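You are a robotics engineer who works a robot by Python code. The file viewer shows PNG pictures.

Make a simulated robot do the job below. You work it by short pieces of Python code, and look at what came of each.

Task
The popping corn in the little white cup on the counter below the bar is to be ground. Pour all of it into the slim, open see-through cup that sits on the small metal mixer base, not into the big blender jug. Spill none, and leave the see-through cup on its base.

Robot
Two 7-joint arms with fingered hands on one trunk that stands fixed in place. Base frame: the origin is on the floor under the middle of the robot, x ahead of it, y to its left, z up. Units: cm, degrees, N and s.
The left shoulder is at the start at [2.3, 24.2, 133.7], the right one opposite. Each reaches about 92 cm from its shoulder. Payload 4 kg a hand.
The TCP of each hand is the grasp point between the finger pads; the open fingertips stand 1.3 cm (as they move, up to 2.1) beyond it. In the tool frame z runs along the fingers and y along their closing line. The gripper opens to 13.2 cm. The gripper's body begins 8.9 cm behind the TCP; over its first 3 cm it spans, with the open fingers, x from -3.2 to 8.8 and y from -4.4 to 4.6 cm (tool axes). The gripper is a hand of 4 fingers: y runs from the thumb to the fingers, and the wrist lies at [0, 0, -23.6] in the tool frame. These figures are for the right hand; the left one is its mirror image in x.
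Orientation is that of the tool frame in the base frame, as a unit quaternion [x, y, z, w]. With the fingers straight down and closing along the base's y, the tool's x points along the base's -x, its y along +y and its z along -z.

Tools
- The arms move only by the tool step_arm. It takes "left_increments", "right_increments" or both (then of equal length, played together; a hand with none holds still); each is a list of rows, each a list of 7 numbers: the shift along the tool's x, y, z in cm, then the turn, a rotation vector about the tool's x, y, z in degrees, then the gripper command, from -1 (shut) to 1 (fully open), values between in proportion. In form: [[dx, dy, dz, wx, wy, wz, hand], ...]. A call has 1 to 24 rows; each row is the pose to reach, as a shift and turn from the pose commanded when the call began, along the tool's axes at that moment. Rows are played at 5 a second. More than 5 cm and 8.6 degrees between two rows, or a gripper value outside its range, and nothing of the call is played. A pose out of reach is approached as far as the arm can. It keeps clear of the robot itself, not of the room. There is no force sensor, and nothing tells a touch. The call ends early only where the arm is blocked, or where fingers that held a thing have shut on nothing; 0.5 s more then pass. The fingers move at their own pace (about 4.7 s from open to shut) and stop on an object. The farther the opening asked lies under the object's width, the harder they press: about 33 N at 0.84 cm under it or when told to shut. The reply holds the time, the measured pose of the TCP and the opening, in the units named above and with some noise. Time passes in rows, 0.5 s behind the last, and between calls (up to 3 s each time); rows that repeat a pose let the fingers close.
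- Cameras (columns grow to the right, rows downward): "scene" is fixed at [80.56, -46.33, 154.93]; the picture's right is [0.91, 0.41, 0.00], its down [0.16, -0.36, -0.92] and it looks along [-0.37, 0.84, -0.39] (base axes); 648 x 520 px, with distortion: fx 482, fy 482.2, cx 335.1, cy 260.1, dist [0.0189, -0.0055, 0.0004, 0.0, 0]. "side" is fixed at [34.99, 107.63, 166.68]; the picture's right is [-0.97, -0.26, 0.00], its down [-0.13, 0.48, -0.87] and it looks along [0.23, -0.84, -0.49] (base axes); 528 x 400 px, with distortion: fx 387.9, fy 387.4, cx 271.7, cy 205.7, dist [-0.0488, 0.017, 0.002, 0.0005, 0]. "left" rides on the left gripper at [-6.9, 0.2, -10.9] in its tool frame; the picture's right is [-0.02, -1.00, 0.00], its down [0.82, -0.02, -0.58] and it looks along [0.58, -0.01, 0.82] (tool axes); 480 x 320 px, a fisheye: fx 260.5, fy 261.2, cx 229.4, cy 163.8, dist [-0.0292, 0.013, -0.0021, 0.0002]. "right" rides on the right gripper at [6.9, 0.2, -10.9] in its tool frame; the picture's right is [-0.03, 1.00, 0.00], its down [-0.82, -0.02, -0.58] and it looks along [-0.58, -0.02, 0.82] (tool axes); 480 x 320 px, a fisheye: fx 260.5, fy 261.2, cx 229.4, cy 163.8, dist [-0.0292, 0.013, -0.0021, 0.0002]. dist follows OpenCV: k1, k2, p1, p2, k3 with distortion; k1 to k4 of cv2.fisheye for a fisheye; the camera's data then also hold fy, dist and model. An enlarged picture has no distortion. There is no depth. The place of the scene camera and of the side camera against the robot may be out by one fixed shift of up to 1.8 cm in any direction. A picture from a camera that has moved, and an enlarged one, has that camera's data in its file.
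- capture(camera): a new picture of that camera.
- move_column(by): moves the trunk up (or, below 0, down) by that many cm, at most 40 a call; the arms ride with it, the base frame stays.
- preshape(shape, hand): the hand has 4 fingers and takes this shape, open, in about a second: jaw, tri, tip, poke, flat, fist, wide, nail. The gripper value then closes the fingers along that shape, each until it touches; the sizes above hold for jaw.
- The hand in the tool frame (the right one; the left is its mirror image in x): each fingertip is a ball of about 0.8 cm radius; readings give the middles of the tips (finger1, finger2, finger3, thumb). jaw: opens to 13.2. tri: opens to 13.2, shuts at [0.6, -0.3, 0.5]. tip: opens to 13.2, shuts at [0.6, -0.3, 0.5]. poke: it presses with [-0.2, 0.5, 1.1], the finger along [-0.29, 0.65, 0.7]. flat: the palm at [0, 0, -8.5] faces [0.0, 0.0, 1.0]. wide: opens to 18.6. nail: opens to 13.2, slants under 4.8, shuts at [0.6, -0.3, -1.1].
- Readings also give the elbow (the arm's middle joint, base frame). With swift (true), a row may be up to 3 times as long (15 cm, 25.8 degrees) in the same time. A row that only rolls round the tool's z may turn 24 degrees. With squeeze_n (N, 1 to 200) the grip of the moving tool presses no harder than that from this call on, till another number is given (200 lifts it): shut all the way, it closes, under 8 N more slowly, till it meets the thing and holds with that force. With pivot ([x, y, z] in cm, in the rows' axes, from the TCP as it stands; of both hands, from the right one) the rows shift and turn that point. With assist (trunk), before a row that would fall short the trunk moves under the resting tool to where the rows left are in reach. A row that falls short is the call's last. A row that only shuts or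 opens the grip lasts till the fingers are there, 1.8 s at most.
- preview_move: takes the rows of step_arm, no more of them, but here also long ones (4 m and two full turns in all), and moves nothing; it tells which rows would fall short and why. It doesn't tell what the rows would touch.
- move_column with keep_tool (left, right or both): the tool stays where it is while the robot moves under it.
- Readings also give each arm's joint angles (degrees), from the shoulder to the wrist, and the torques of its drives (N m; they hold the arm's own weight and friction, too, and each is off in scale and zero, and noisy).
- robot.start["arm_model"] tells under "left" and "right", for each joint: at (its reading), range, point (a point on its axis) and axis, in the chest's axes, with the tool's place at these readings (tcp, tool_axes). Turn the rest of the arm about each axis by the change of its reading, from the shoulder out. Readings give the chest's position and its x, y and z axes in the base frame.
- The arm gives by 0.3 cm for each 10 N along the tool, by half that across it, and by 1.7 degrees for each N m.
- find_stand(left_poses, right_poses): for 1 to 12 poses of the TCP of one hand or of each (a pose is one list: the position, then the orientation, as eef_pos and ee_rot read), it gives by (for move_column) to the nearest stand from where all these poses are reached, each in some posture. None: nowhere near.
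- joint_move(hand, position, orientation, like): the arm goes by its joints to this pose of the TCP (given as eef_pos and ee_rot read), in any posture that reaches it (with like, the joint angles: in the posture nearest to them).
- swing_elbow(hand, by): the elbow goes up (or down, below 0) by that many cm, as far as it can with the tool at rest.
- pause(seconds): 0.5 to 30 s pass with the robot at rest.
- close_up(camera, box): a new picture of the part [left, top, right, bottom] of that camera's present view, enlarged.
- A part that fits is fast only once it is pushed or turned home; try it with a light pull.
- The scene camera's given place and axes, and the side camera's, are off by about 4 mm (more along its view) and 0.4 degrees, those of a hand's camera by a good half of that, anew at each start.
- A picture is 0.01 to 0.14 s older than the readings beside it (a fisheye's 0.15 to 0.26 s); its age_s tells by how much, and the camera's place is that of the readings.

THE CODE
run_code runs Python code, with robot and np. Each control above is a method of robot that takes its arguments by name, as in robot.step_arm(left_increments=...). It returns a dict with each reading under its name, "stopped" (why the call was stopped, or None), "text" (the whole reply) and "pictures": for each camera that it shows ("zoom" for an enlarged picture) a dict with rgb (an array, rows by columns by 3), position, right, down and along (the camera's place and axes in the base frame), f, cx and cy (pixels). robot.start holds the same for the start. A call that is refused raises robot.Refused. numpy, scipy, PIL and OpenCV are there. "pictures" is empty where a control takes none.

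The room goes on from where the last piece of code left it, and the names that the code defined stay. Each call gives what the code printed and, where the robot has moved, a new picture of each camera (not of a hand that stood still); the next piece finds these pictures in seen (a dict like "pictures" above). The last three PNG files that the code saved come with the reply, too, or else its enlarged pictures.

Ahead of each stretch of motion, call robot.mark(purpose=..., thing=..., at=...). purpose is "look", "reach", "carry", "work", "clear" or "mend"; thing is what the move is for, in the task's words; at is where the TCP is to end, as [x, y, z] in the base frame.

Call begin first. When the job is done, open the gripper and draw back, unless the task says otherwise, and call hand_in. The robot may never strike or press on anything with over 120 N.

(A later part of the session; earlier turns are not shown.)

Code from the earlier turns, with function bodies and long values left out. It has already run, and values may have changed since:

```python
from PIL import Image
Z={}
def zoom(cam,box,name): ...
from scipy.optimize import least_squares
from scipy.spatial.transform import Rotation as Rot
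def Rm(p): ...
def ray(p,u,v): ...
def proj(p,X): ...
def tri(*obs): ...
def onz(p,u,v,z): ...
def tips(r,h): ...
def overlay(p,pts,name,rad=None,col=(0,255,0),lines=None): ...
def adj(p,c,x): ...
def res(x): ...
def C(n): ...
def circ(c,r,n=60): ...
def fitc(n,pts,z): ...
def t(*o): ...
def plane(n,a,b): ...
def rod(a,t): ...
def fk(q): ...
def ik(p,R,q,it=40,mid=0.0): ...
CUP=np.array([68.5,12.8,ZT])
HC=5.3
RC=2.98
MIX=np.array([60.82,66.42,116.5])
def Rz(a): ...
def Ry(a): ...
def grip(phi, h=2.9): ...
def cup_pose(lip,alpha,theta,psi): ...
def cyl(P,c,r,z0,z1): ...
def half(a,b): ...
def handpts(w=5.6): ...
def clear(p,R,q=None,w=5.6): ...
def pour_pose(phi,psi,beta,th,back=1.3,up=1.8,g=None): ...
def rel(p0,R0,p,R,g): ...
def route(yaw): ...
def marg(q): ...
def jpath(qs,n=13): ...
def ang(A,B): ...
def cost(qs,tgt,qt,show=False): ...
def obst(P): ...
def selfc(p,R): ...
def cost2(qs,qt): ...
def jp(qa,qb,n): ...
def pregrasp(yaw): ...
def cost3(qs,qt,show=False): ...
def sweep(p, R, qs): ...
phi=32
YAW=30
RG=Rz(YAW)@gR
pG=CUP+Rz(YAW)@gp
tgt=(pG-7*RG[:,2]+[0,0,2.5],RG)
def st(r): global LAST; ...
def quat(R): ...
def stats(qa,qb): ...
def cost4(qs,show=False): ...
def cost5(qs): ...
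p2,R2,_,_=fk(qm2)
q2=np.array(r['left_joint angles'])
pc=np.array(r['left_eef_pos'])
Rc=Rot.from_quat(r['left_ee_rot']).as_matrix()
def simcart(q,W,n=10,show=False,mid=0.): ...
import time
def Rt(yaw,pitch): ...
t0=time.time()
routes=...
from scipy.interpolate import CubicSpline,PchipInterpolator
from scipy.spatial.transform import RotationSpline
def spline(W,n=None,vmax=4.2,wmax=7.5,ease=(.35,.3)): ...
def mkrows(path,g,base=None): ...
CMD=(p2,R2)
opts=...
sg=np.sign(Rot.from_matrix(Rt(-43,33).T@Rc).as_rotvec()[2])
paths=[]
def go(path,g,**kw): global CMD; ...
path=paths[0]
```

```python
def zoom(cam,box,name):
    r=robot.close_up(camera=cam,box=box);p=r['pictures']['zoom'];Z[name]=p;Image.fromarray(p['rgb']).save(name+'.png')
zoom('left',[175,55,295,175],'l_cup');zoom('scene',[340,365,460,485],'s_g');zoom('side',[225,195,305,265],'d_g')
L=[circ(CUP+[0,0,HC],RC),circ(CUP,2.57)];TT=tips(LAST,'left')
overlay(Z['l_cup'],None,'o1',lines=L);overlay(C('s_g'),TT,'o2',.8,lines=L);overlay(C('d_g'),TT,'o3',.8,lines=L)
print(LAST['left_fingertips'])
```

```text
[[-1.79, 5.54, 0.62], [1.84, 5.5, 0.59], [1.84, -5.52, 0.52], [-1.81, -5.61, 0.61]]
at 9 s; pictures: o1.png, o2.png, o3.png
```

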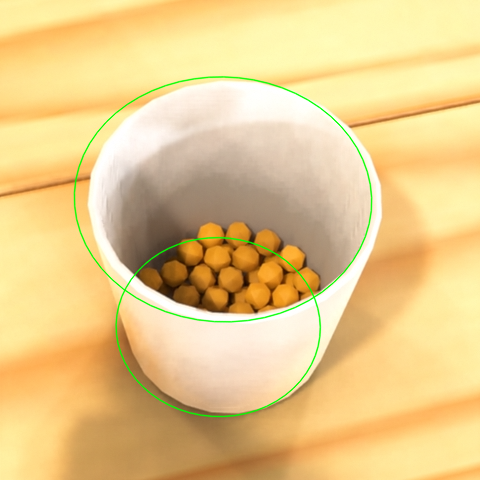

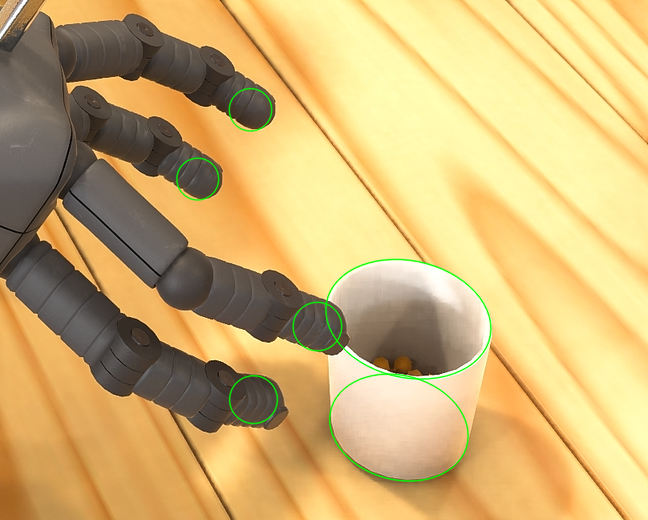

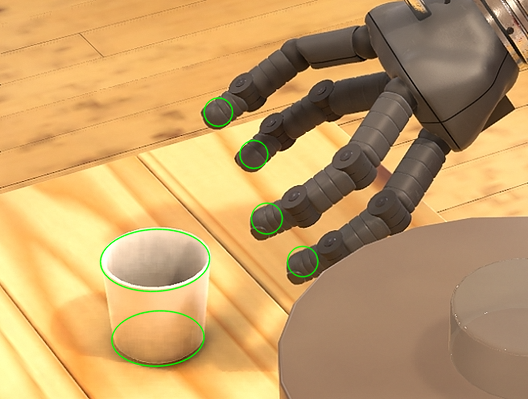

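```python
CUPc=CUP+Rz(YAW)@np.array([0,-.15,0])
pG=CUPc+np.array([0,0,2.9])-RG[:,2]*.65
robot.mark(purpose='reach',thing='little white cup',at=pG.round(1).tolist())
path=spline([CMD,(pG,RG)],vmax=1.8,ease=(.5,.25))
g=list(np.linspace(.42,.15,len(path)))+[-1]
r=go(path+[path[-1]],g,squeeze_n=12);print(r['left_fingertips'])
zoom('left',[130,70,330,250],'l_cup');zoom('scene',[365,395,465,495],'s_g');zoom('side',[220,210,285,270],'d_g')
```

```text
stopped None t 12.2 pos [68.01, 12.31, 94.86] w 4.51 q [78.1, 8.2, -117.0, 70.5, -152.5, 78.7, 29.5] elbow [36.35, 26.54, 124.54] chest [0.55, -0.03, 133.53]
err [-0.09 -0.08  0.07] 0.17
[[-1.76, 3.12, 0.58], [1.86, 2.87, 0.5], [1.84, -2.78, 0.39], [-1.8, -2.99, 0.53]]
at 12 s; pictures: scene, left, side, l_cup.png, s_g.png, d_g.png
```

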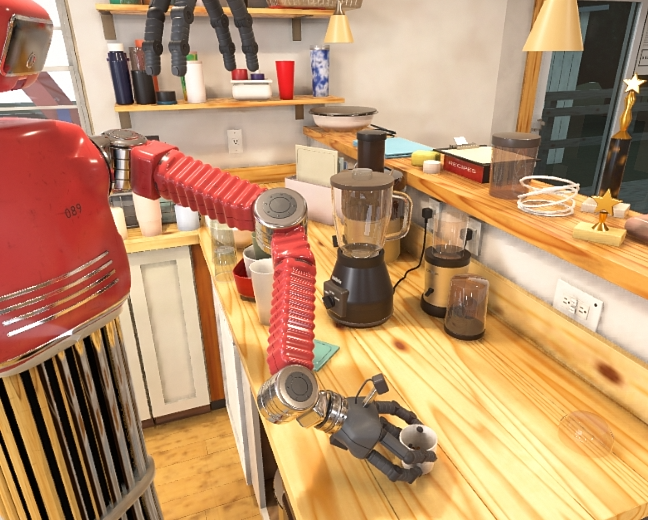

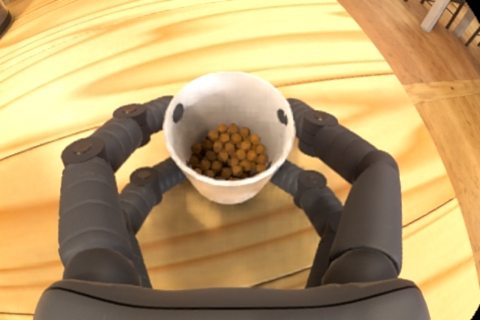

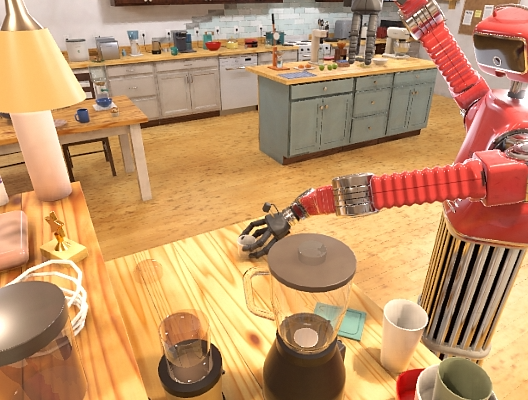

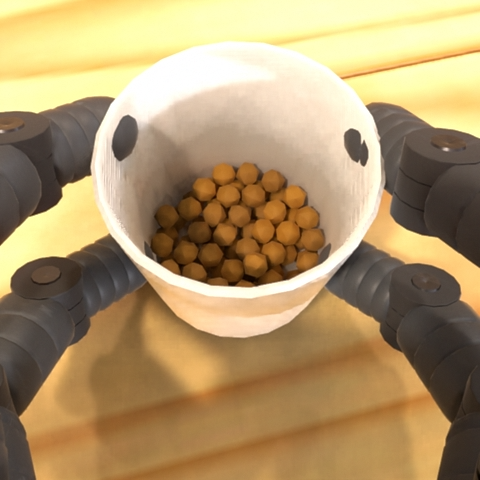

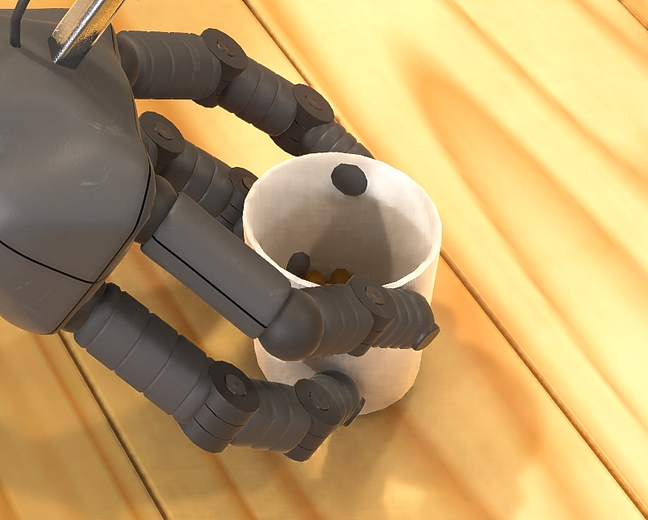

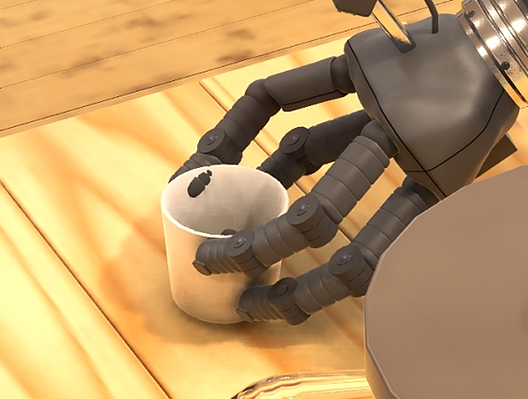

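```python
def pose(r): return np.array(r['left_eef_pos']),Rot.from_quat(r['left_ee_rot']).as_matrix()
def fitrim(obs,c0,R0=np.eye(3),fixr=RC):
    def f(x):
        n=Rot.from_rotvec(R0@[x[3],x[4],0]).apply(R0[:,2]);o=[]
        for p,pts in obs:
            for u,v in pts:
                a,d=ray(p,u,v);X=a+d*((x[:3]-a)@n)/(d@n);o.append(np.linalg.norm(X-x[:3])-fixr)
        return o
    s=least_squares(f,[*c0,0,0]);return s.x[:3],Rot.from_rotvec(R0@[s.x[3],s.x[4],0]).apply(R0[:,2]),np.abs(s.fun).max()
oS=(C('s_g'),[(243,215),(330,152),(442,228),(268,170),(410,175),(430,261),(256,250)])
oD=(C('d_g'),[(162,203),(228,163),(289,198),(215,238),(180,176),(268,173),(178,228)])
oL=(Z['l_cup'],[(92,170),(236,42),(385,180),(238,298),(135,78),(340,78),(128,257),(345,256)])
for ob in ([oS,oD],[oL],[oS,oD,oL]):
    c,n,e=fitrim(ob,CUP+[0,0,HC]);print(c.round(2),n.round(3),round(e,2))
TT=tips(LAST,'left');print(TT.round(2),np.linalg.norm(TT[:,:2]-c[:2],axis=1))
overlay(Z['l_cup'],TT,'o1',.8,lines=L);overlay(C('s_g'),TT,'o2',.8,lines=L);overlay(C('d_g'),TT,'o3',.8,lines=L)
print(LAST['text'])
```

```text
[68.31 12.77 97.  ] [-0.028  0.015  1.   ] 0.12
[68.54 12.83 96.58] [-0.027  0.013  1.   ] 0.02
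[68.34 12.74 96.98] [0.002 0.017 1.   ] 0.2
[[67.69 15.72 96.05]
 [66.09 14.52 93.02]
 [68.83  9.58 93.09]
 [70.72 10.41 96.1 ]] [3.0557273  2.87127359 3.19260469 3.32429334]
time: 12.2
left_eef_pos: [68.01, 12.31, 94.86]
left_ee_rot: [-0.225, 0.845, 0.126, 0.468]
left_width: 4.51
left_shape: jaw
left_fingertips: [[-1.76, 3.12, 0.58], [1.86, 2.87, 0.5], [1.84, -2.78, 0.39], [-1.8, -2.99, 0.53]]
left_joint angles: [78.1, 8.2, -117.0, 70.5, -152.5, 78.7, 29.5]
left_joint torques: [20.83, -0.2, 5.54, -0.3, -0.74, 0.58, -0.1]
left_elbow: [36.35, 26.54, 124.54]
right_eef_pos: [39.5, 6.04, 152.21]
right_ee_rot: [-0.001, 1.0, 0.0, -0.001]
right_width: 13.18
right_shape: jaw
right_fingertips: [[1.77, 7.38, 0.5], [-1.91, 7.46, 0.54], [-1.77, -7.36, 0.49], [1.73, -7.44, 0.52]]
right_joint angles: [139.6, -3.5, -90.2, 51.7, 133.4, -115.4, -24.6]
right_joint torques: [14.26, 5.07, 4.9, -4.19, 0.0, -0.15, -0.1]
right_elbow: [25.39, -18.89, 160.2]
left joints allow a turn about the tool's z of: [210.0, -150.0]
trunk travel left (down, up): [-56.2, 19.3]
chest position: [0.55, -0.03, 133.53]
chest axes: [[0.9999, 0.0, -0.0132], [0.0, 1.0, 0.0], [0.0132, 0.0, 0.9999]]
at 12 s; pictures: o1.png, o2.png, o3.png
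```

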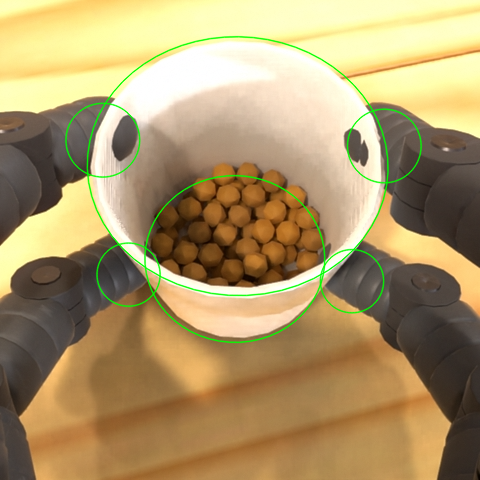

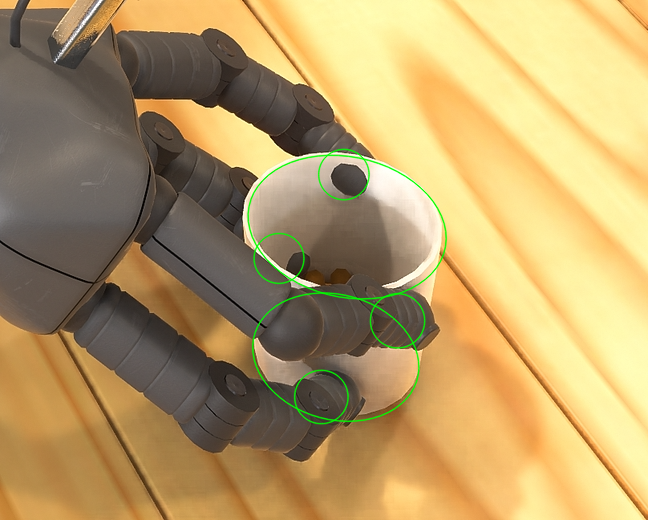

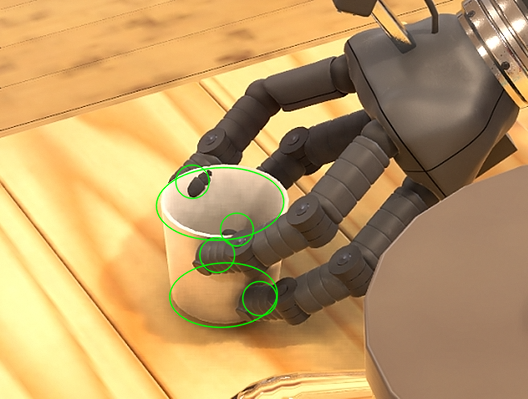

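```python
r=go([CMD],-1,squeeze_n=5);print(r['left_fingertips'])
zoom('left',[130,70,330,250],'l_cup');zoom('scene',[365,395,465,495],'s_g')
```

```text
stopped None t 12.9 pos [68.01, 12.31, 94.86] w 4.6 q [78.1, 8.2, -117.0, 70.5, -152.5, 78.7, 29.5] elbow [36.35, 26.54, 124.54] chest [0.56, -0.03, 133.53]
err [-0.09 -0.08  0.07] 0.17
[[-1.76, 3.12, 0.58], [1.86, 2.87, 0.5], [1.75, -2.84, 0.5], [-1.84, -3.07, 0.52]]
at 13 s; pictures: scene, side, l_cup.png, s_g.png
```

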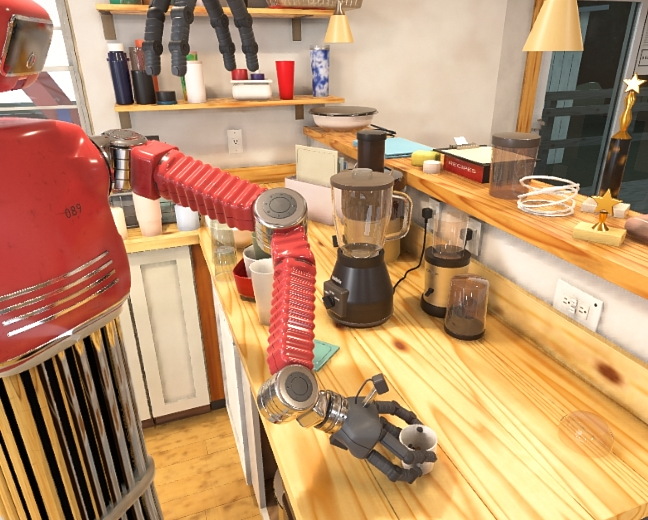

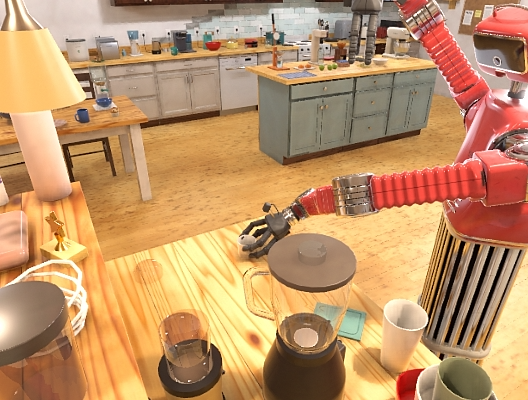

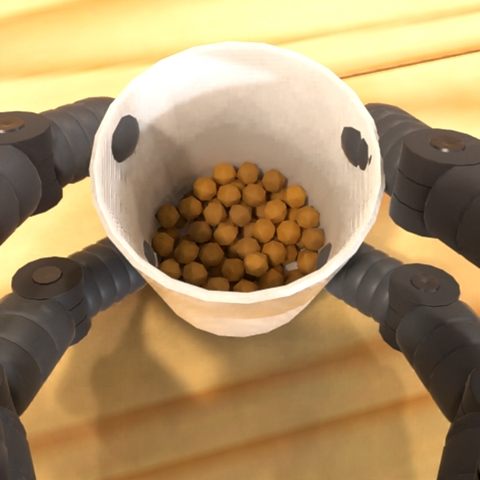

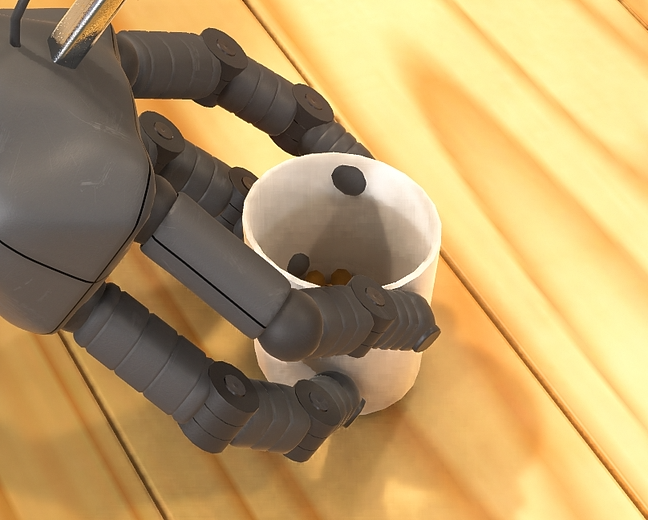

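```python
pn,Rn=pose(LAST);GRASP=CMD
G=(pn-np.array([68.42,12.76,91.58]),Rn)      # tool pose in the (world aligned) cup frame
G=(Rz(-YAW)@G[0],Rz(-YAW)@G[1])
def cup_of(p,R,G_=None):
    g=G_ or G;cR=R@g[1].T;return p-cR@g[0],cR
CP=np.vstack([circ([0,0,z],2.57+.41*z/HC,36) for z in np.linspace(0,HC,8)])
def allclear(p,R,q=None):
    m=clear(p,R,q,4.6);cp,cR=cup_of(p,R)
    for k,v in obst(cp+CP@cR.T).items(): m['cup_'+k]=float(v.min())
    return m
PSI=-32
TH=[30,45,60,75,90,105,120,130];BETA=[100,107,110,110,108,106,104,103];UP=[6,3.6,2.0,1.6,1.4,1.3,1.3,1.3];BACK=[1.2,1.1,1.1,1.1,1.1,1.1,1.1,1.1]
def pp(th): 
    f=lambda A:float(PchipInterpolator(TH,A)(th))
    return pour_pose(phi,PSI,f(BETA),th,f(BACK),f(UP),G)[:2]
Rv=pour_pose(phi,PSI,88,18,g=G)[1];VIA=(np.array([63.5,54,123.5]),Rv)
carry=spline([CMD,(CMD[0]+[0,.6,5],RG),(np.array([68,24,111.]),Rt(47,32)),(np.array([66.5,42,121.]),Rt(72,32)),VIA],vmax=3.2,wmax=5,ease=(.2,.2))
print(len(carry))
app=spline([VIA,(pp(45)[0]+[1,-1,0],pp(45)[1]),pp(58)],vmax=2,wmax=5,ease=(.35,.2));print(len(app))
q=np.array(LAST['left_joint angles'])
for i,(p,R) in enumerate(carry+app+[pp(t) for t in range(62,131,4)]):
    q,e=ik(p,R,q,mid=.03);m=allclear(p,R,q);k=sorted(m,key=m.get)[:4]
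    if i%2==0 and i>8:print(i,p.round(1),q.round(),fk(q)[2][3].round(),[(a,round(m[a],1)) for a in k])
print(robot.preview_move(left_increments=mkrows(carry[2::3]+[VIA]+app[2::3]+[pp(t) for t in range(60,131,10)],-1))['text'].split('\n')[0])
```

```text
22
15
10 [ 67.8  29.1 114.6] [  96.   24. -111.   81. -136.   98.   26.] [ 36.  36. 136.] [('jug', 10.1), ('rhand', 16.2), ('cup_counter', 19.7), ('counter', 20.3)]
12 [ 67.4  34.3 117.7] [  99.   27. -111.   79. -135.  101.   26.] [ 35.  38. 137.] [('jug', 9.8), ('rhand', 16.0), ('cup_dark', 17.1), ('dark', 19.1)]
14 [ 66.8  39.8 120.3] [ 101.   31. -111.   76. -132.  102.   23.] [ 34.  40. 138.] [('jug', 9.6), ('cup_dark', 14.7), ('rhand', 16.7), ('dark', 16.9)]
16 [ 65.9  45.6 122. ] [ 104.   35. -109.   71. -127.  101.   15.] [ 32.  42. 139.] [('jug', 9.3), ('handle', 12.2), ('cup_handle', 13.1), ('cup_dark', 13.5)]
18 [ 64.5  50.6 123.1] [ 105.   38. -108.   64. -122.  100.    5.] [ 31.  44. 140.] [('handle', 8.3), ('jug', 9.1), ('cup_handle', 9.3), ('cup_recv', 9.8)]
20 [ 63.7  53.4 123.4] [ 106.   39. -108.   59. -119.  100.   -1.] [ 31.  44. 140.] [('handle', 6.6), ('cup_recv', 7.3), ('cup_handle', 7.3), ('jug', 8.9)]
22 [ 63.1  54.5 123.3] [ 106.   40. -108.   58. -118.  100.   -4.] [ 31.  45. 140.] [('handle', 5.6), ('cup_recv', 6.3), ('cup_handle', 6.4), ('jug', 8.1)]
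24 [ 61.4  57.1 122.6] [ 106.   43. -107.   57. -114.   99.  -13.] [ 29.  47. 140.] [('handle', 3.0), ('cup_recv', 3.8), ('cup_handle', 4.1), ('jug', 5.9)]
26 [ 59.6  59.8 121.8] [ 106.   45. -106.   52. -110.   99.  -25.] [ 29.  47. 140.] [('handle', 1.2), ('cup_recv', 1.7), ('cup_handle', 2.4), ('recv', 4.3)]
28 [ 58.2  61.9 121.2] [ 105.   45. -106.   45. -107.  100.  -38.] [ 29.  47. 140.] [('cup_recv', 0.8), ('handle', 1.7), ('cup_handle', 2.2), ('recv', 2.8)]
30 [ 57.3  63.4 120.8] [ 105.   45. -106.   41. -106.  100.  -51.] [ 29.  47. 139.] [('cup_recv', 0.4), ('recv', 2.1), ('cup_handle', 2.6), ('handle', 3.1)]
32 [ 56.7  64.5 120.5] [ 105.   46. -107.   42. -105.   99.  -61.] [ 28.  48. 139.] [('cup_recv', 0.5), ('recv', 1.8), ('handle', 3.2), ('cup_handle', 3.3)]
34 [ 56.4  65.  120.4] [ 105.   47. -107.   42. -105.   99.  -68.] [ 28.  48. 139.] [('cup_recv', 0.4), ('recv', 1.5), ('handle', 2.8), ('cup_handle', 3.7)]
36 [ 56.4  65.1 120.4] [ 105.   47. -107.   42. -105.   99.  -71.] [ 28.  48. 139.] [('cup_recv', 0.4), ('recv', 1.5), ('handle', 2.7), ('cup_handle', 3.9)]
38 [ 56.5  66.2 120.6] [ 105.   46. -109.   38. -106.   98.  -89.] [ 29.  48. 139.] [('cup_recv', 0.7), ('recv', 1.3), ('handle', 1.7), ('cup_handle', 5.4)]
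40 [ 56.9  67.  120.8] [ 104.   43. -111.   35. -108.   97. -104.] [ 30.  46. 139.] [('cup_recv', 1.0), ('recv', 1.2), ('handle', 1.5), ('jug', 5.4)]
42 [ 57.4  67.5 121.1] [ 103.   41. -113.   33. -110.   96. -114.] [ 31.  45. 139.] [('recv', 1.3), ('cup_recv', 1.3), ('handle', 1.7), ('jug', 5.3)]
44 [ 57.9  67.7 121.3] [ 103.   39. -116.   34. -113.   95. -122.] [ 31.  45. 138.] [('recv', 1.3), ('cup_recv', 1.6), ('handle', 1.9), ('jug', 5.2)]
46 [ 58.4  67.6 121.5] [ 102.   38. -119.   35. -116.   95. -127.] [ 32.  44. 138.] [('recv', 1.3), ('cup_recv', 1.9), ('handle', 2.0), ('jug', 4.8)]
48 [ 58.9  67.5 121.6] [ 101.   36. -122.   36. -120.   95. -130.] [ 32.  43. 138.] [('recv', 1.4), ('handle', 2.1), ('cup_recv', 2.2), ('jug', 4.1)]
50 [ 59.4  67.2 121.7] [ 100.   35. -125.   38. -123.   96. -132.] [ 33.  43. 137.] [('recv', 1.5), ('handle', 2.1), ('cup_recv', 2.5), ('jug', 3.4)]
52 [ 59.8  66.9 121.7] [  99.   33. -128.   38. -127.   97. -134.] [ 33.  42. 136.] [('recv', 1.6), ('handle', 2.1), ('cup_recv', 2.7), ('jug', 2.9)]
54 [ 60.2  66.5 121.7] [  97.   31. -132.   38. -130.   97. -136.] [ 34.  41. 135.] [('recv', 1.5), ('handle', 2.1), ('cup_recv', 2.7), ('jug', 2.7)]
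every row is in reach
at 13 s; pictures: scene, side
```

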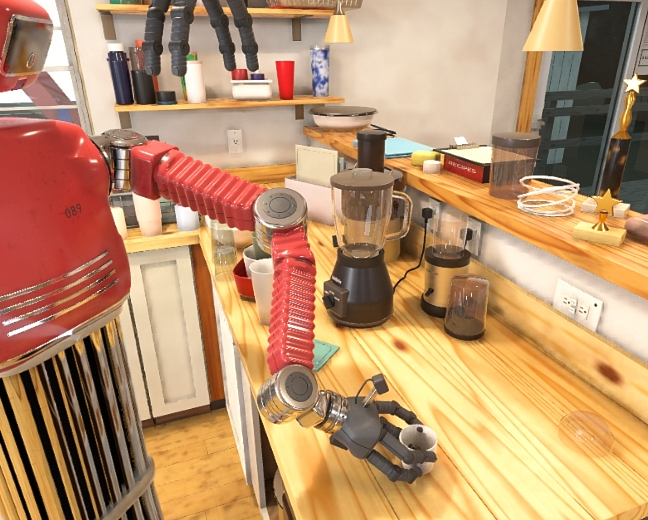

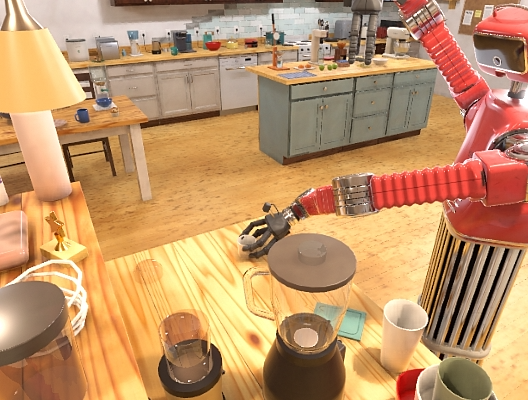

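```python
Rv=pour_pose(phi,PSI,94,18,g=G)[1];VIA=(np.array([63.2,57,124.3]),Rv)
carry=spline([CMD,(CMD[0]+[0,.6,5],RG),(np.array([68,24,111.]),Rt(47,32)),(np.array([66.5,43,121.5]),Rt(74,32)),VIA],vmax=3.2,wmax=5,ease=(.2,.2))
print(len(carry))
robot.mark(purpose='carry',thing='little white cup with the popping corn',at=pp(58)[0].round(1).tolist())
r=go(carry,-1);print(r['left_fingertips'])
zoom('left',[110,0,370,230],'l_cup');zoom('scene',[410,150,530,280],'s_g');zoom('side',[125,245,255,375],'d_g')
def ovl():
    cp,cR=cup_of(*pose(LAST));L=[cp+circ([0,0,HC],RC)@cR.T,cp+circ([0,0,0],2.57)@cR.T,circ(MIX,4.15)];TT=tips(LAST,'left')
    overlay(Z['l_cup'],None,'o1',lines=L);overlay(C('s_g'),TT,'o2',.8,lines=L);overlay(C('d_g'),TT,'o3',.8,lines=L)
ovl()
```

```text
23
stopped None t 17.9 pos [63.27, 57.07, 124.28] w 4.58 q [103.4, 37.7, -102.8, 48.6, -122.0, 101.5, -5.6] elbow [31.57, 43.55, 139.64] chest [0.58, -0.04, 133.53]
err [ 0.07  0.07 -0.02] 0.26
[[-1.76, 3.12, 0.58], [1.86, 2.87, 0.5], [1.75, -2.84, 0.5], [-1.84, -3.07, 0.52]]
at 18 s; pictures: scene, left, side, o1.png, o2.png, o3.png
```

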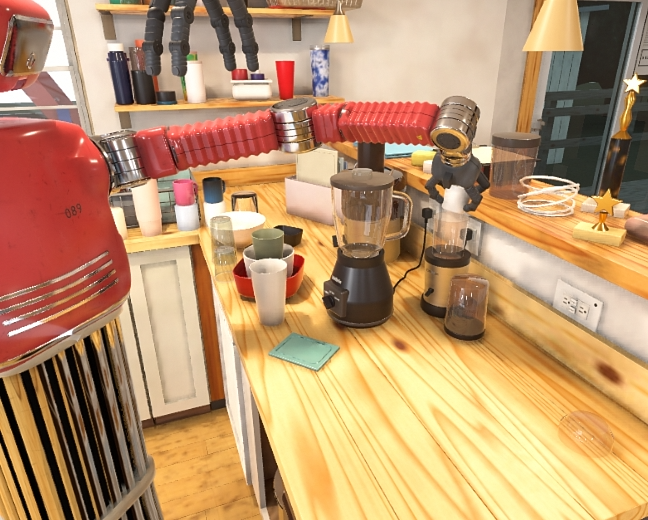

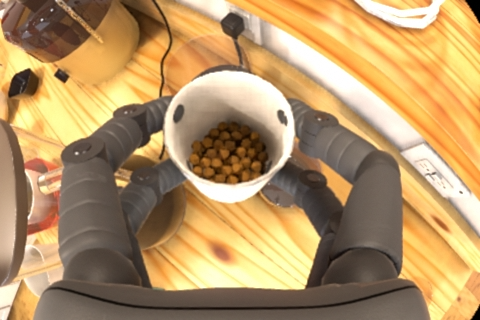

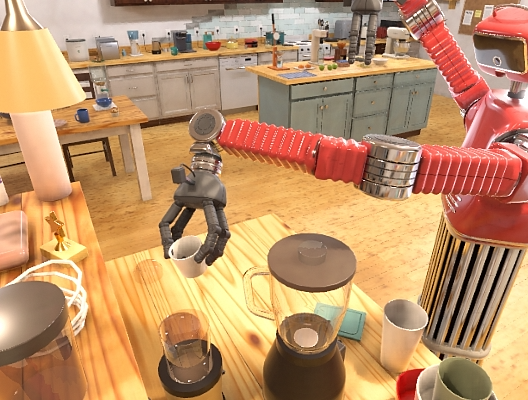

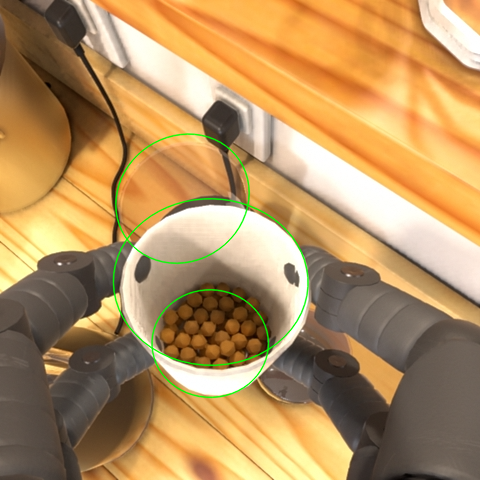

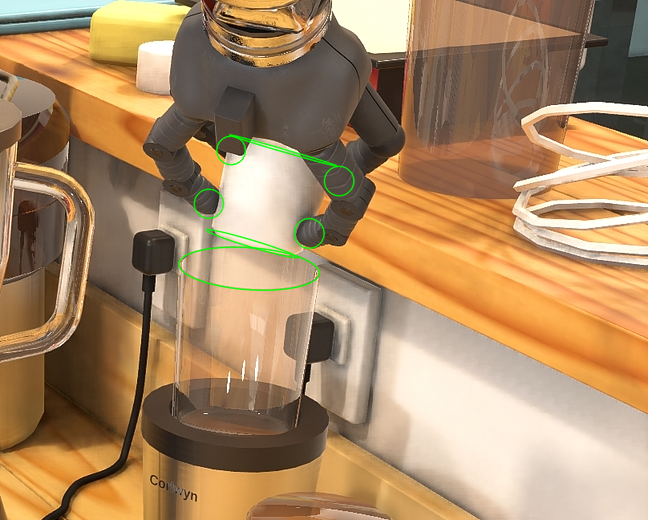

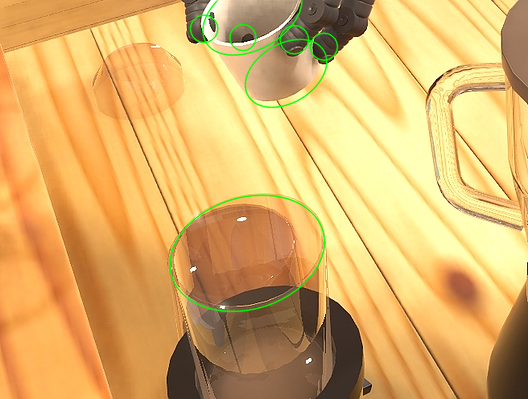

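```python
TH=[30,45,60,75,90,105,120,130];BETA=[100,107,111,112,110,107,104,103];UP=[6.5,4.4,2.7,1.8,1.3,1.1,1.1,1.1];BACK=[1.0,1.0,1.1,1.3,1.4,1.4,1.3,1.2]
app=spline([VIA,(pp(42)[0]+[1.8,-.5,.8],pp(42)[1]),pp(58)],vmax=2,wmax=5.5,ease=(.35,.2));print(len(app))
ms=[allclear(*a) for a in app];mm={k:round(min(m[k] for m in ms),1) for k in ms[0]};print({k:v for k,v in mm.items() if v<6})
assert min(mm.values())>.8
robot.mark(purpose='carry',thing='little white cup with the popping corn',at=pp(58)[0].round(1).tolist())
r=go(app,-1);print(r['left_fingertips'])
def looks():
    zoom('left',[120,0,380,230],'l_cup');zoom('scene',[385,150,505,270],'s_g');zoom('side',[140,250,280,390],'d_g')
looks()
```

```text
14
{'jug': 5.4, 'handle': 2.5, 'recv': 2.2, 'cup_handle': 3.2, 'cup_recv': 1.1}
stopped None t 21.2 pos [56.52, 65.09, 121.18] w 4.54 q [103.5, 46.1, -101.3, 38.8, -109.6, 101.0, -72.3] elbow [28.48, 47.71, 139.03] chest [0.54, -0.09, 133.48]
err [0.08 0.08 0.02] 0.17
[[-1.76, 3.12, 0.58], [1.86, 2.87, 0.5], [1.75, -2.84, 0.5], [-1.95, -3.2, 0.42]]
at 21 s; pictures: scene, left, side, l_cup.png, s_g.png, d_g.png
```

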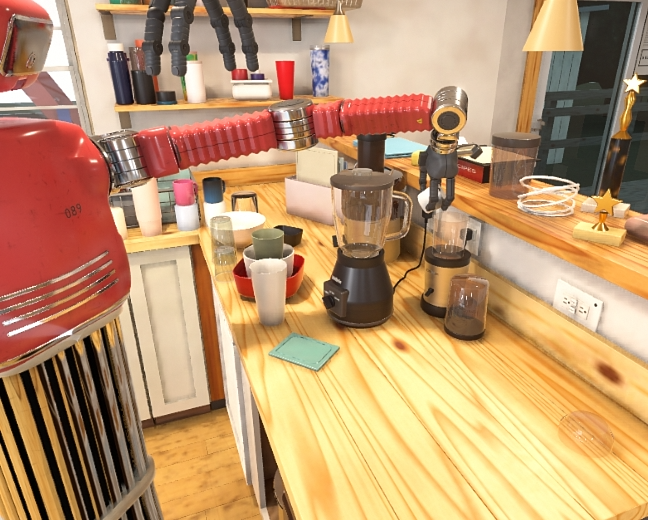

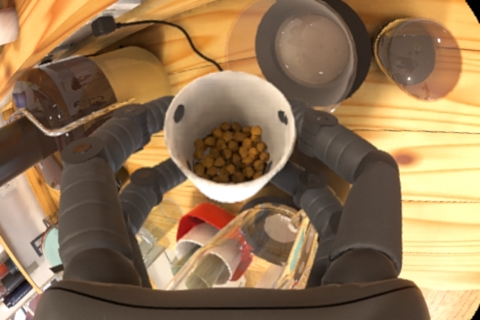

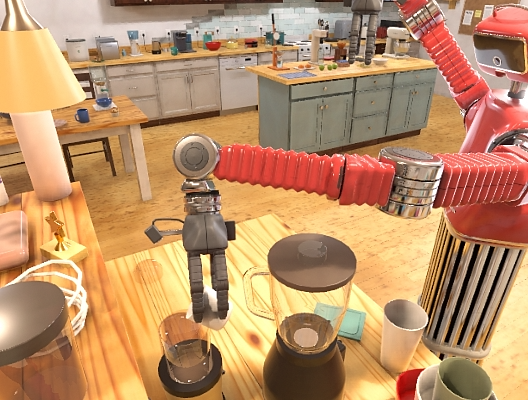

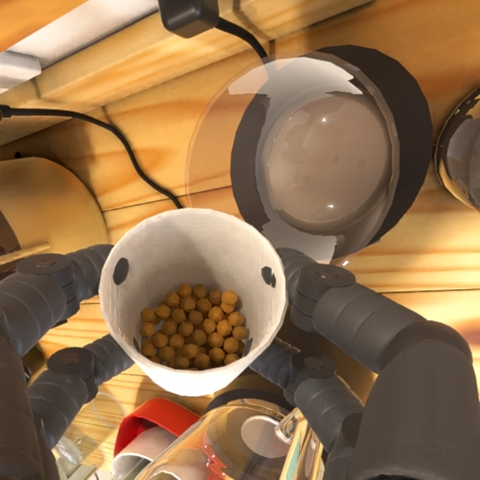

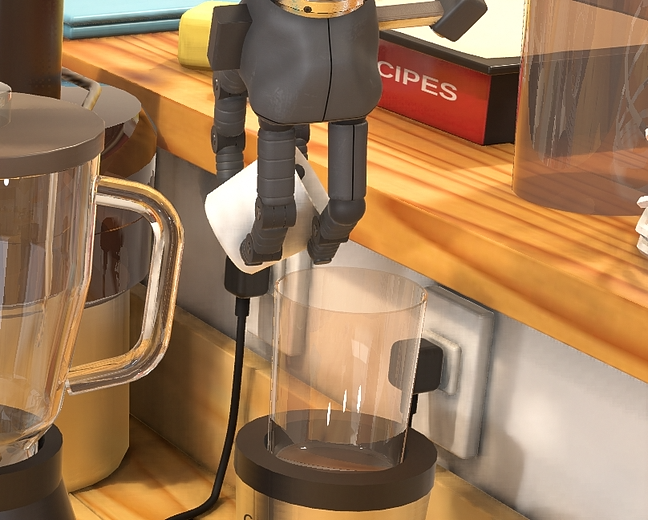

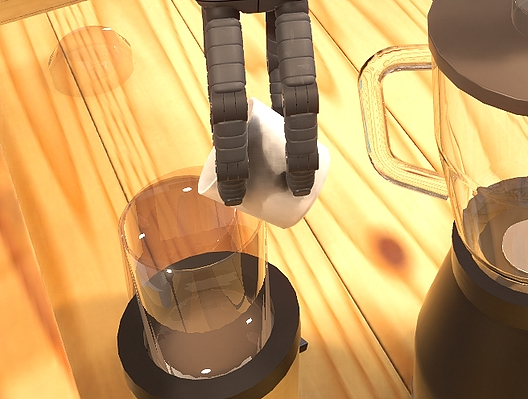

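```python
ovl()
oL=(Z['l_cup'],[(187,170),(205,113),(250,68),(305,56),(355,75),(388,115),(398,165),(385,220)])
for z in (116.2,116.5,116.8):
    Q=np.array([onz(oL[0],u,v,z)[:2] for u,v in oL[1]]);print(z,least_squares(lambda a:np.linalg.norm(Q-a[:2],axis=1)-a[2],[*Q.mean(0),3]).x.round(2))
q=np.array(LAST['left_joint angles'])
for th in range(60,131,5):
    p,R=pp(th);q,e=ik(p,R,q,mid=.01);m=allclear(p,R,q);k=sorted(m,key=m.get)[:4];print(th,q.round(),[(a,round(m[a],1)) for a in k])
print(robot.preview_move(left_increments=mkrows([pp(t) for t in range(60,131,5)],-1))['text'].split('\n')[0])
```

```text
116.2 [60.64 66.06  4.13]
116.5 [60.71 66.02  4.05]
116.8 [60.78 65.98  3.97]
60 [ 103.   46. -102.   39. -110.  101.  -76.] [('cup_recv', 1.1), ('recv', 2.0), ('handle', 2.5), ('cup_handle', 4.1)]
65 [ 103.   45. -103.   37. -110.  100.  -87.] [('cup_recv', 1.1), ('recv', 1.8), ('handle', 1.9), ('cup_handle', 5.1)]
70 [ 103.   44. -104.   35. -111.   99.  -97.] [('cup_recv', 1.2), ('handle', 1.5), ('recv', 1.5), ('jug', 5.4)]
75 [ 102.   42. -106.   33. -112.   99. -105.] [('cup_recv', 1.2), ('recv', 1.4), ('handle', 1.5), ('jug', 5.3)]
80 [ 102.   41. -108.   31. -113.   98. -112.] [('recv', 1.3), ('cup_recv', 1.3), ('handle', 1.6), ('jug', 5.1)]
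85 [ 101.   40. -109.   31. -115.   97. -118.] [('recv', 1.2), ('cup_recv', 1.4), ('handle', 1.7), ('jug', 5.0)]
90 [ 101.   39. -111.   31. -117.   97. -122.] [('recv', 1.1), ('cup_recv', 1.5), ('handle', 1.8), ('jug', 4.9)]
95 [ 100.   38. -113.   32. -119.   97. -125.] [('recv', 1.1), ('cup_recv', 1.6), ('handle', 2.0), ('jug', 4.7)]
100 [ 100.   37. -115.   34. -121.   97. -128.] [('recv', 1.1), ('cup_recv', 1.7), ('handle', 2.0), ('jug', 4.2)]
105 [ 100.   37. -117.   35. -123.   97. -130.] [('recv', 1.2), ('cup_recv', 1.9), ('handle', 2.1), ('jug', 3.7)]
110 [  99.   36. -119.   37. -125.   97. -132.] [('recv', 1.2), ('handle', 2.1), ('cup_recv', 2.1), ('jug', 3.3)]
115 [  99.   36. -122.   38. -127.   97. -133.] [('recv', 1.3), ('handle', 2.1), ('cup_recv', 2.3), ('jug', 2.9)]
120 [  98.   35. -124.   39. -129.   97. -134.] [('recv', 1.4), ('handle', 2.1), ('cup_recv', 2.4), ('jug', 2.5)]
125 [  97.   34. -126.   39. -131.   98. -135.] [('recv', 1.4), ('handle', 2.1), ('jug', 2.3), ('cup_recv', 2.5)]
130 [  96.   32. -128.   38. -133.   98. -136.] [('recv', 1.3), ('handle', 2.1), ('jug', 2.3), ('cup_recv', 2.5)]
every row is in reach
at 21 s; pictures: scene, side, o1.png, o2.png, o3.png
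```

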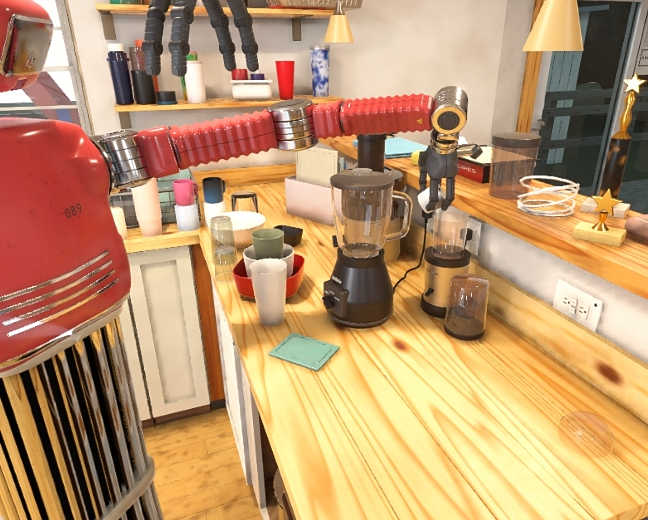

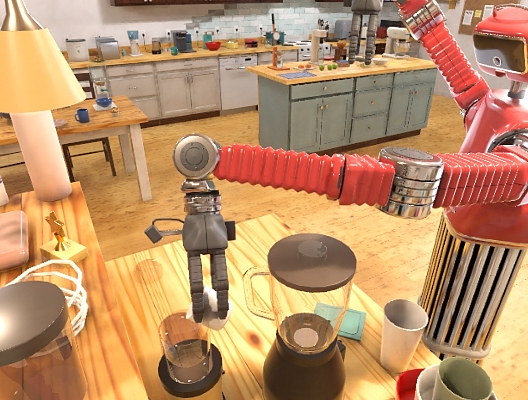

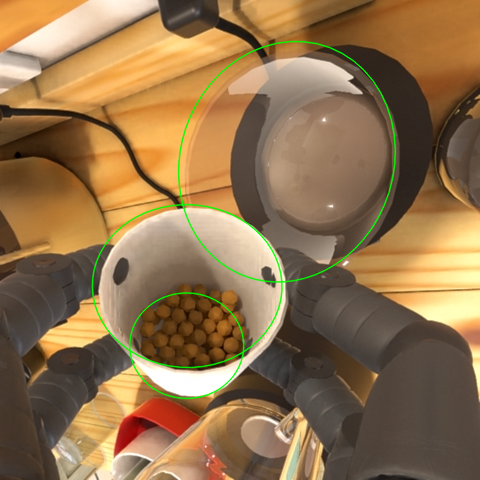

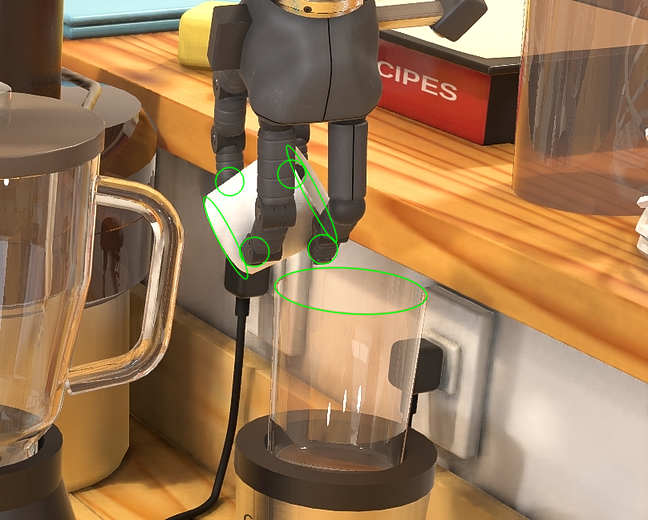

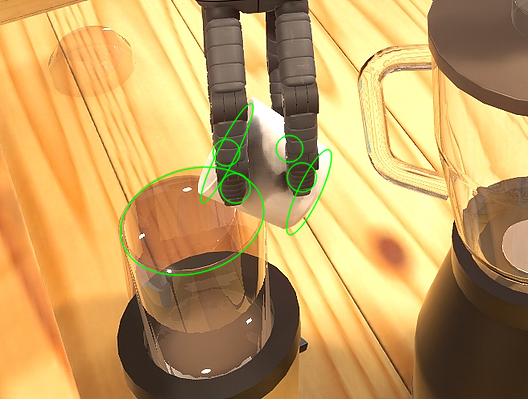

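```python
MIX=np.array([60.78,66.25,116.5])
robot.mark(purpose='work',thing='pour the popping corn into the see-through cup',at=pp(122)[0].round(1).tolist())
ths=58+np.cumsum([1,2,2.5,2.5,2.5,2.5,2,2,2,2]+[1.5]*13+[1]);print(ths[-1])
r=go([pp(t) for t in ths],-1);looks()
```

```text
99.5
stopped None t 26.5 pos [58.15, 67.59, 121.35] w 4.61 q [100.6, 37.9, -114.9, 34.5, -120.7, 97.1, -127.6] elbow [31.75, 43.51, 137.3] chest [0.55, -0.12, 133.48]
err [-0.08  0.01  0.05] 0.11
at 27 s; pictures: scene, left, side, l_cup.png, s_g.png, d_g.png
```

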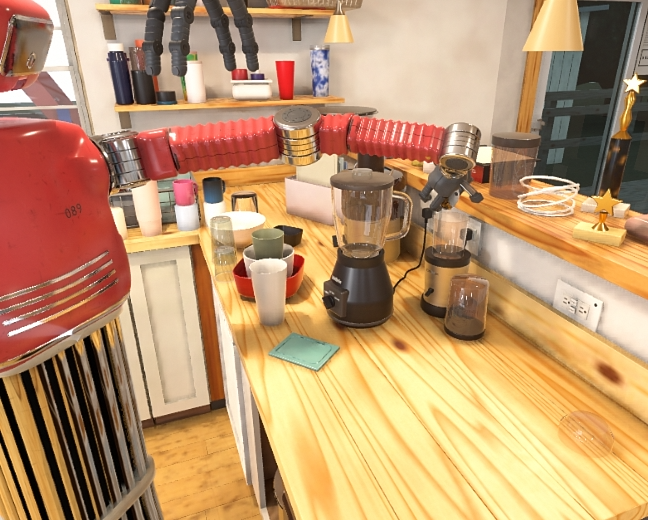

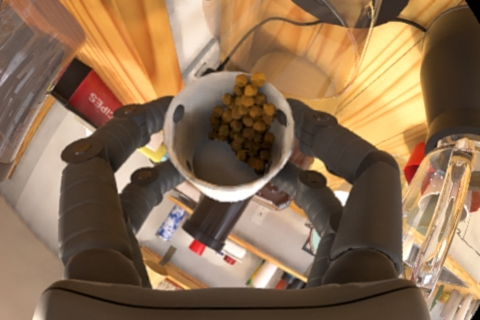

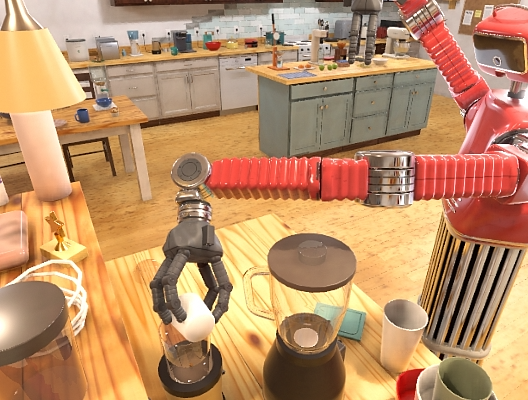

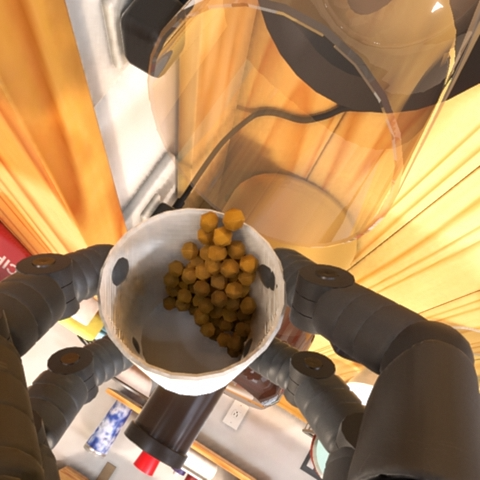

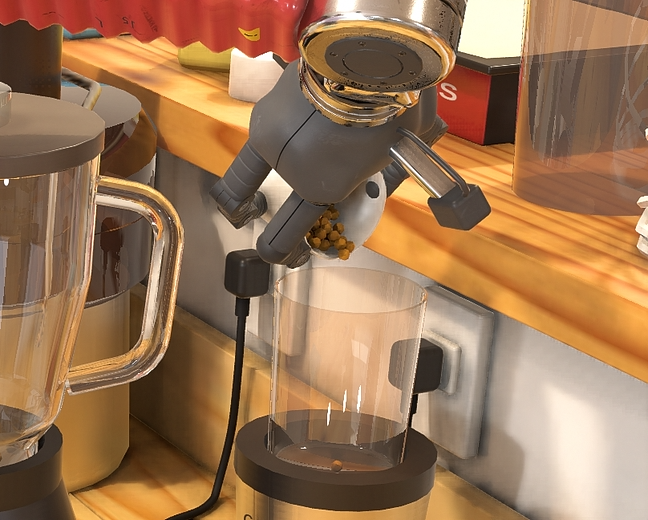

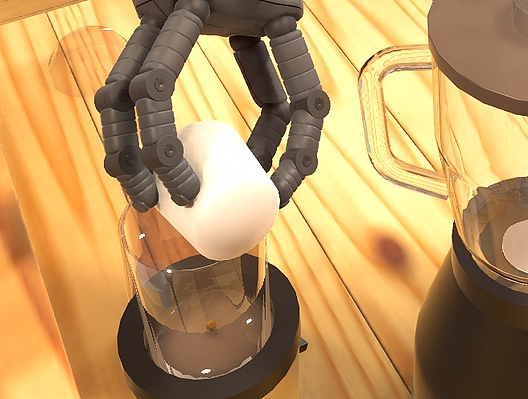

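```python
ths=99.5+np.cumsum([.8]+[1.1]*14+[1.4]*7+[.5]);print(ths[-1])
r=go([pp(t) for t in ths],-1);looks()
```

```text
125.99999999999999
stopped None t 32.1 pos [59.8, 66.69, 121.44] w 4.61 q [97.3, 33.7, -126.3, 39.5, -131.7, 98.1, -135.2] elbow [33.02, 41.88, 135.03] chest [0.56, -0.12, 133.48]
err [-0.04  0.07 -0.08] 0.13
at 32 s; pictures: scene, left, side, l_cup.png, s_g.png, d_g.png
```

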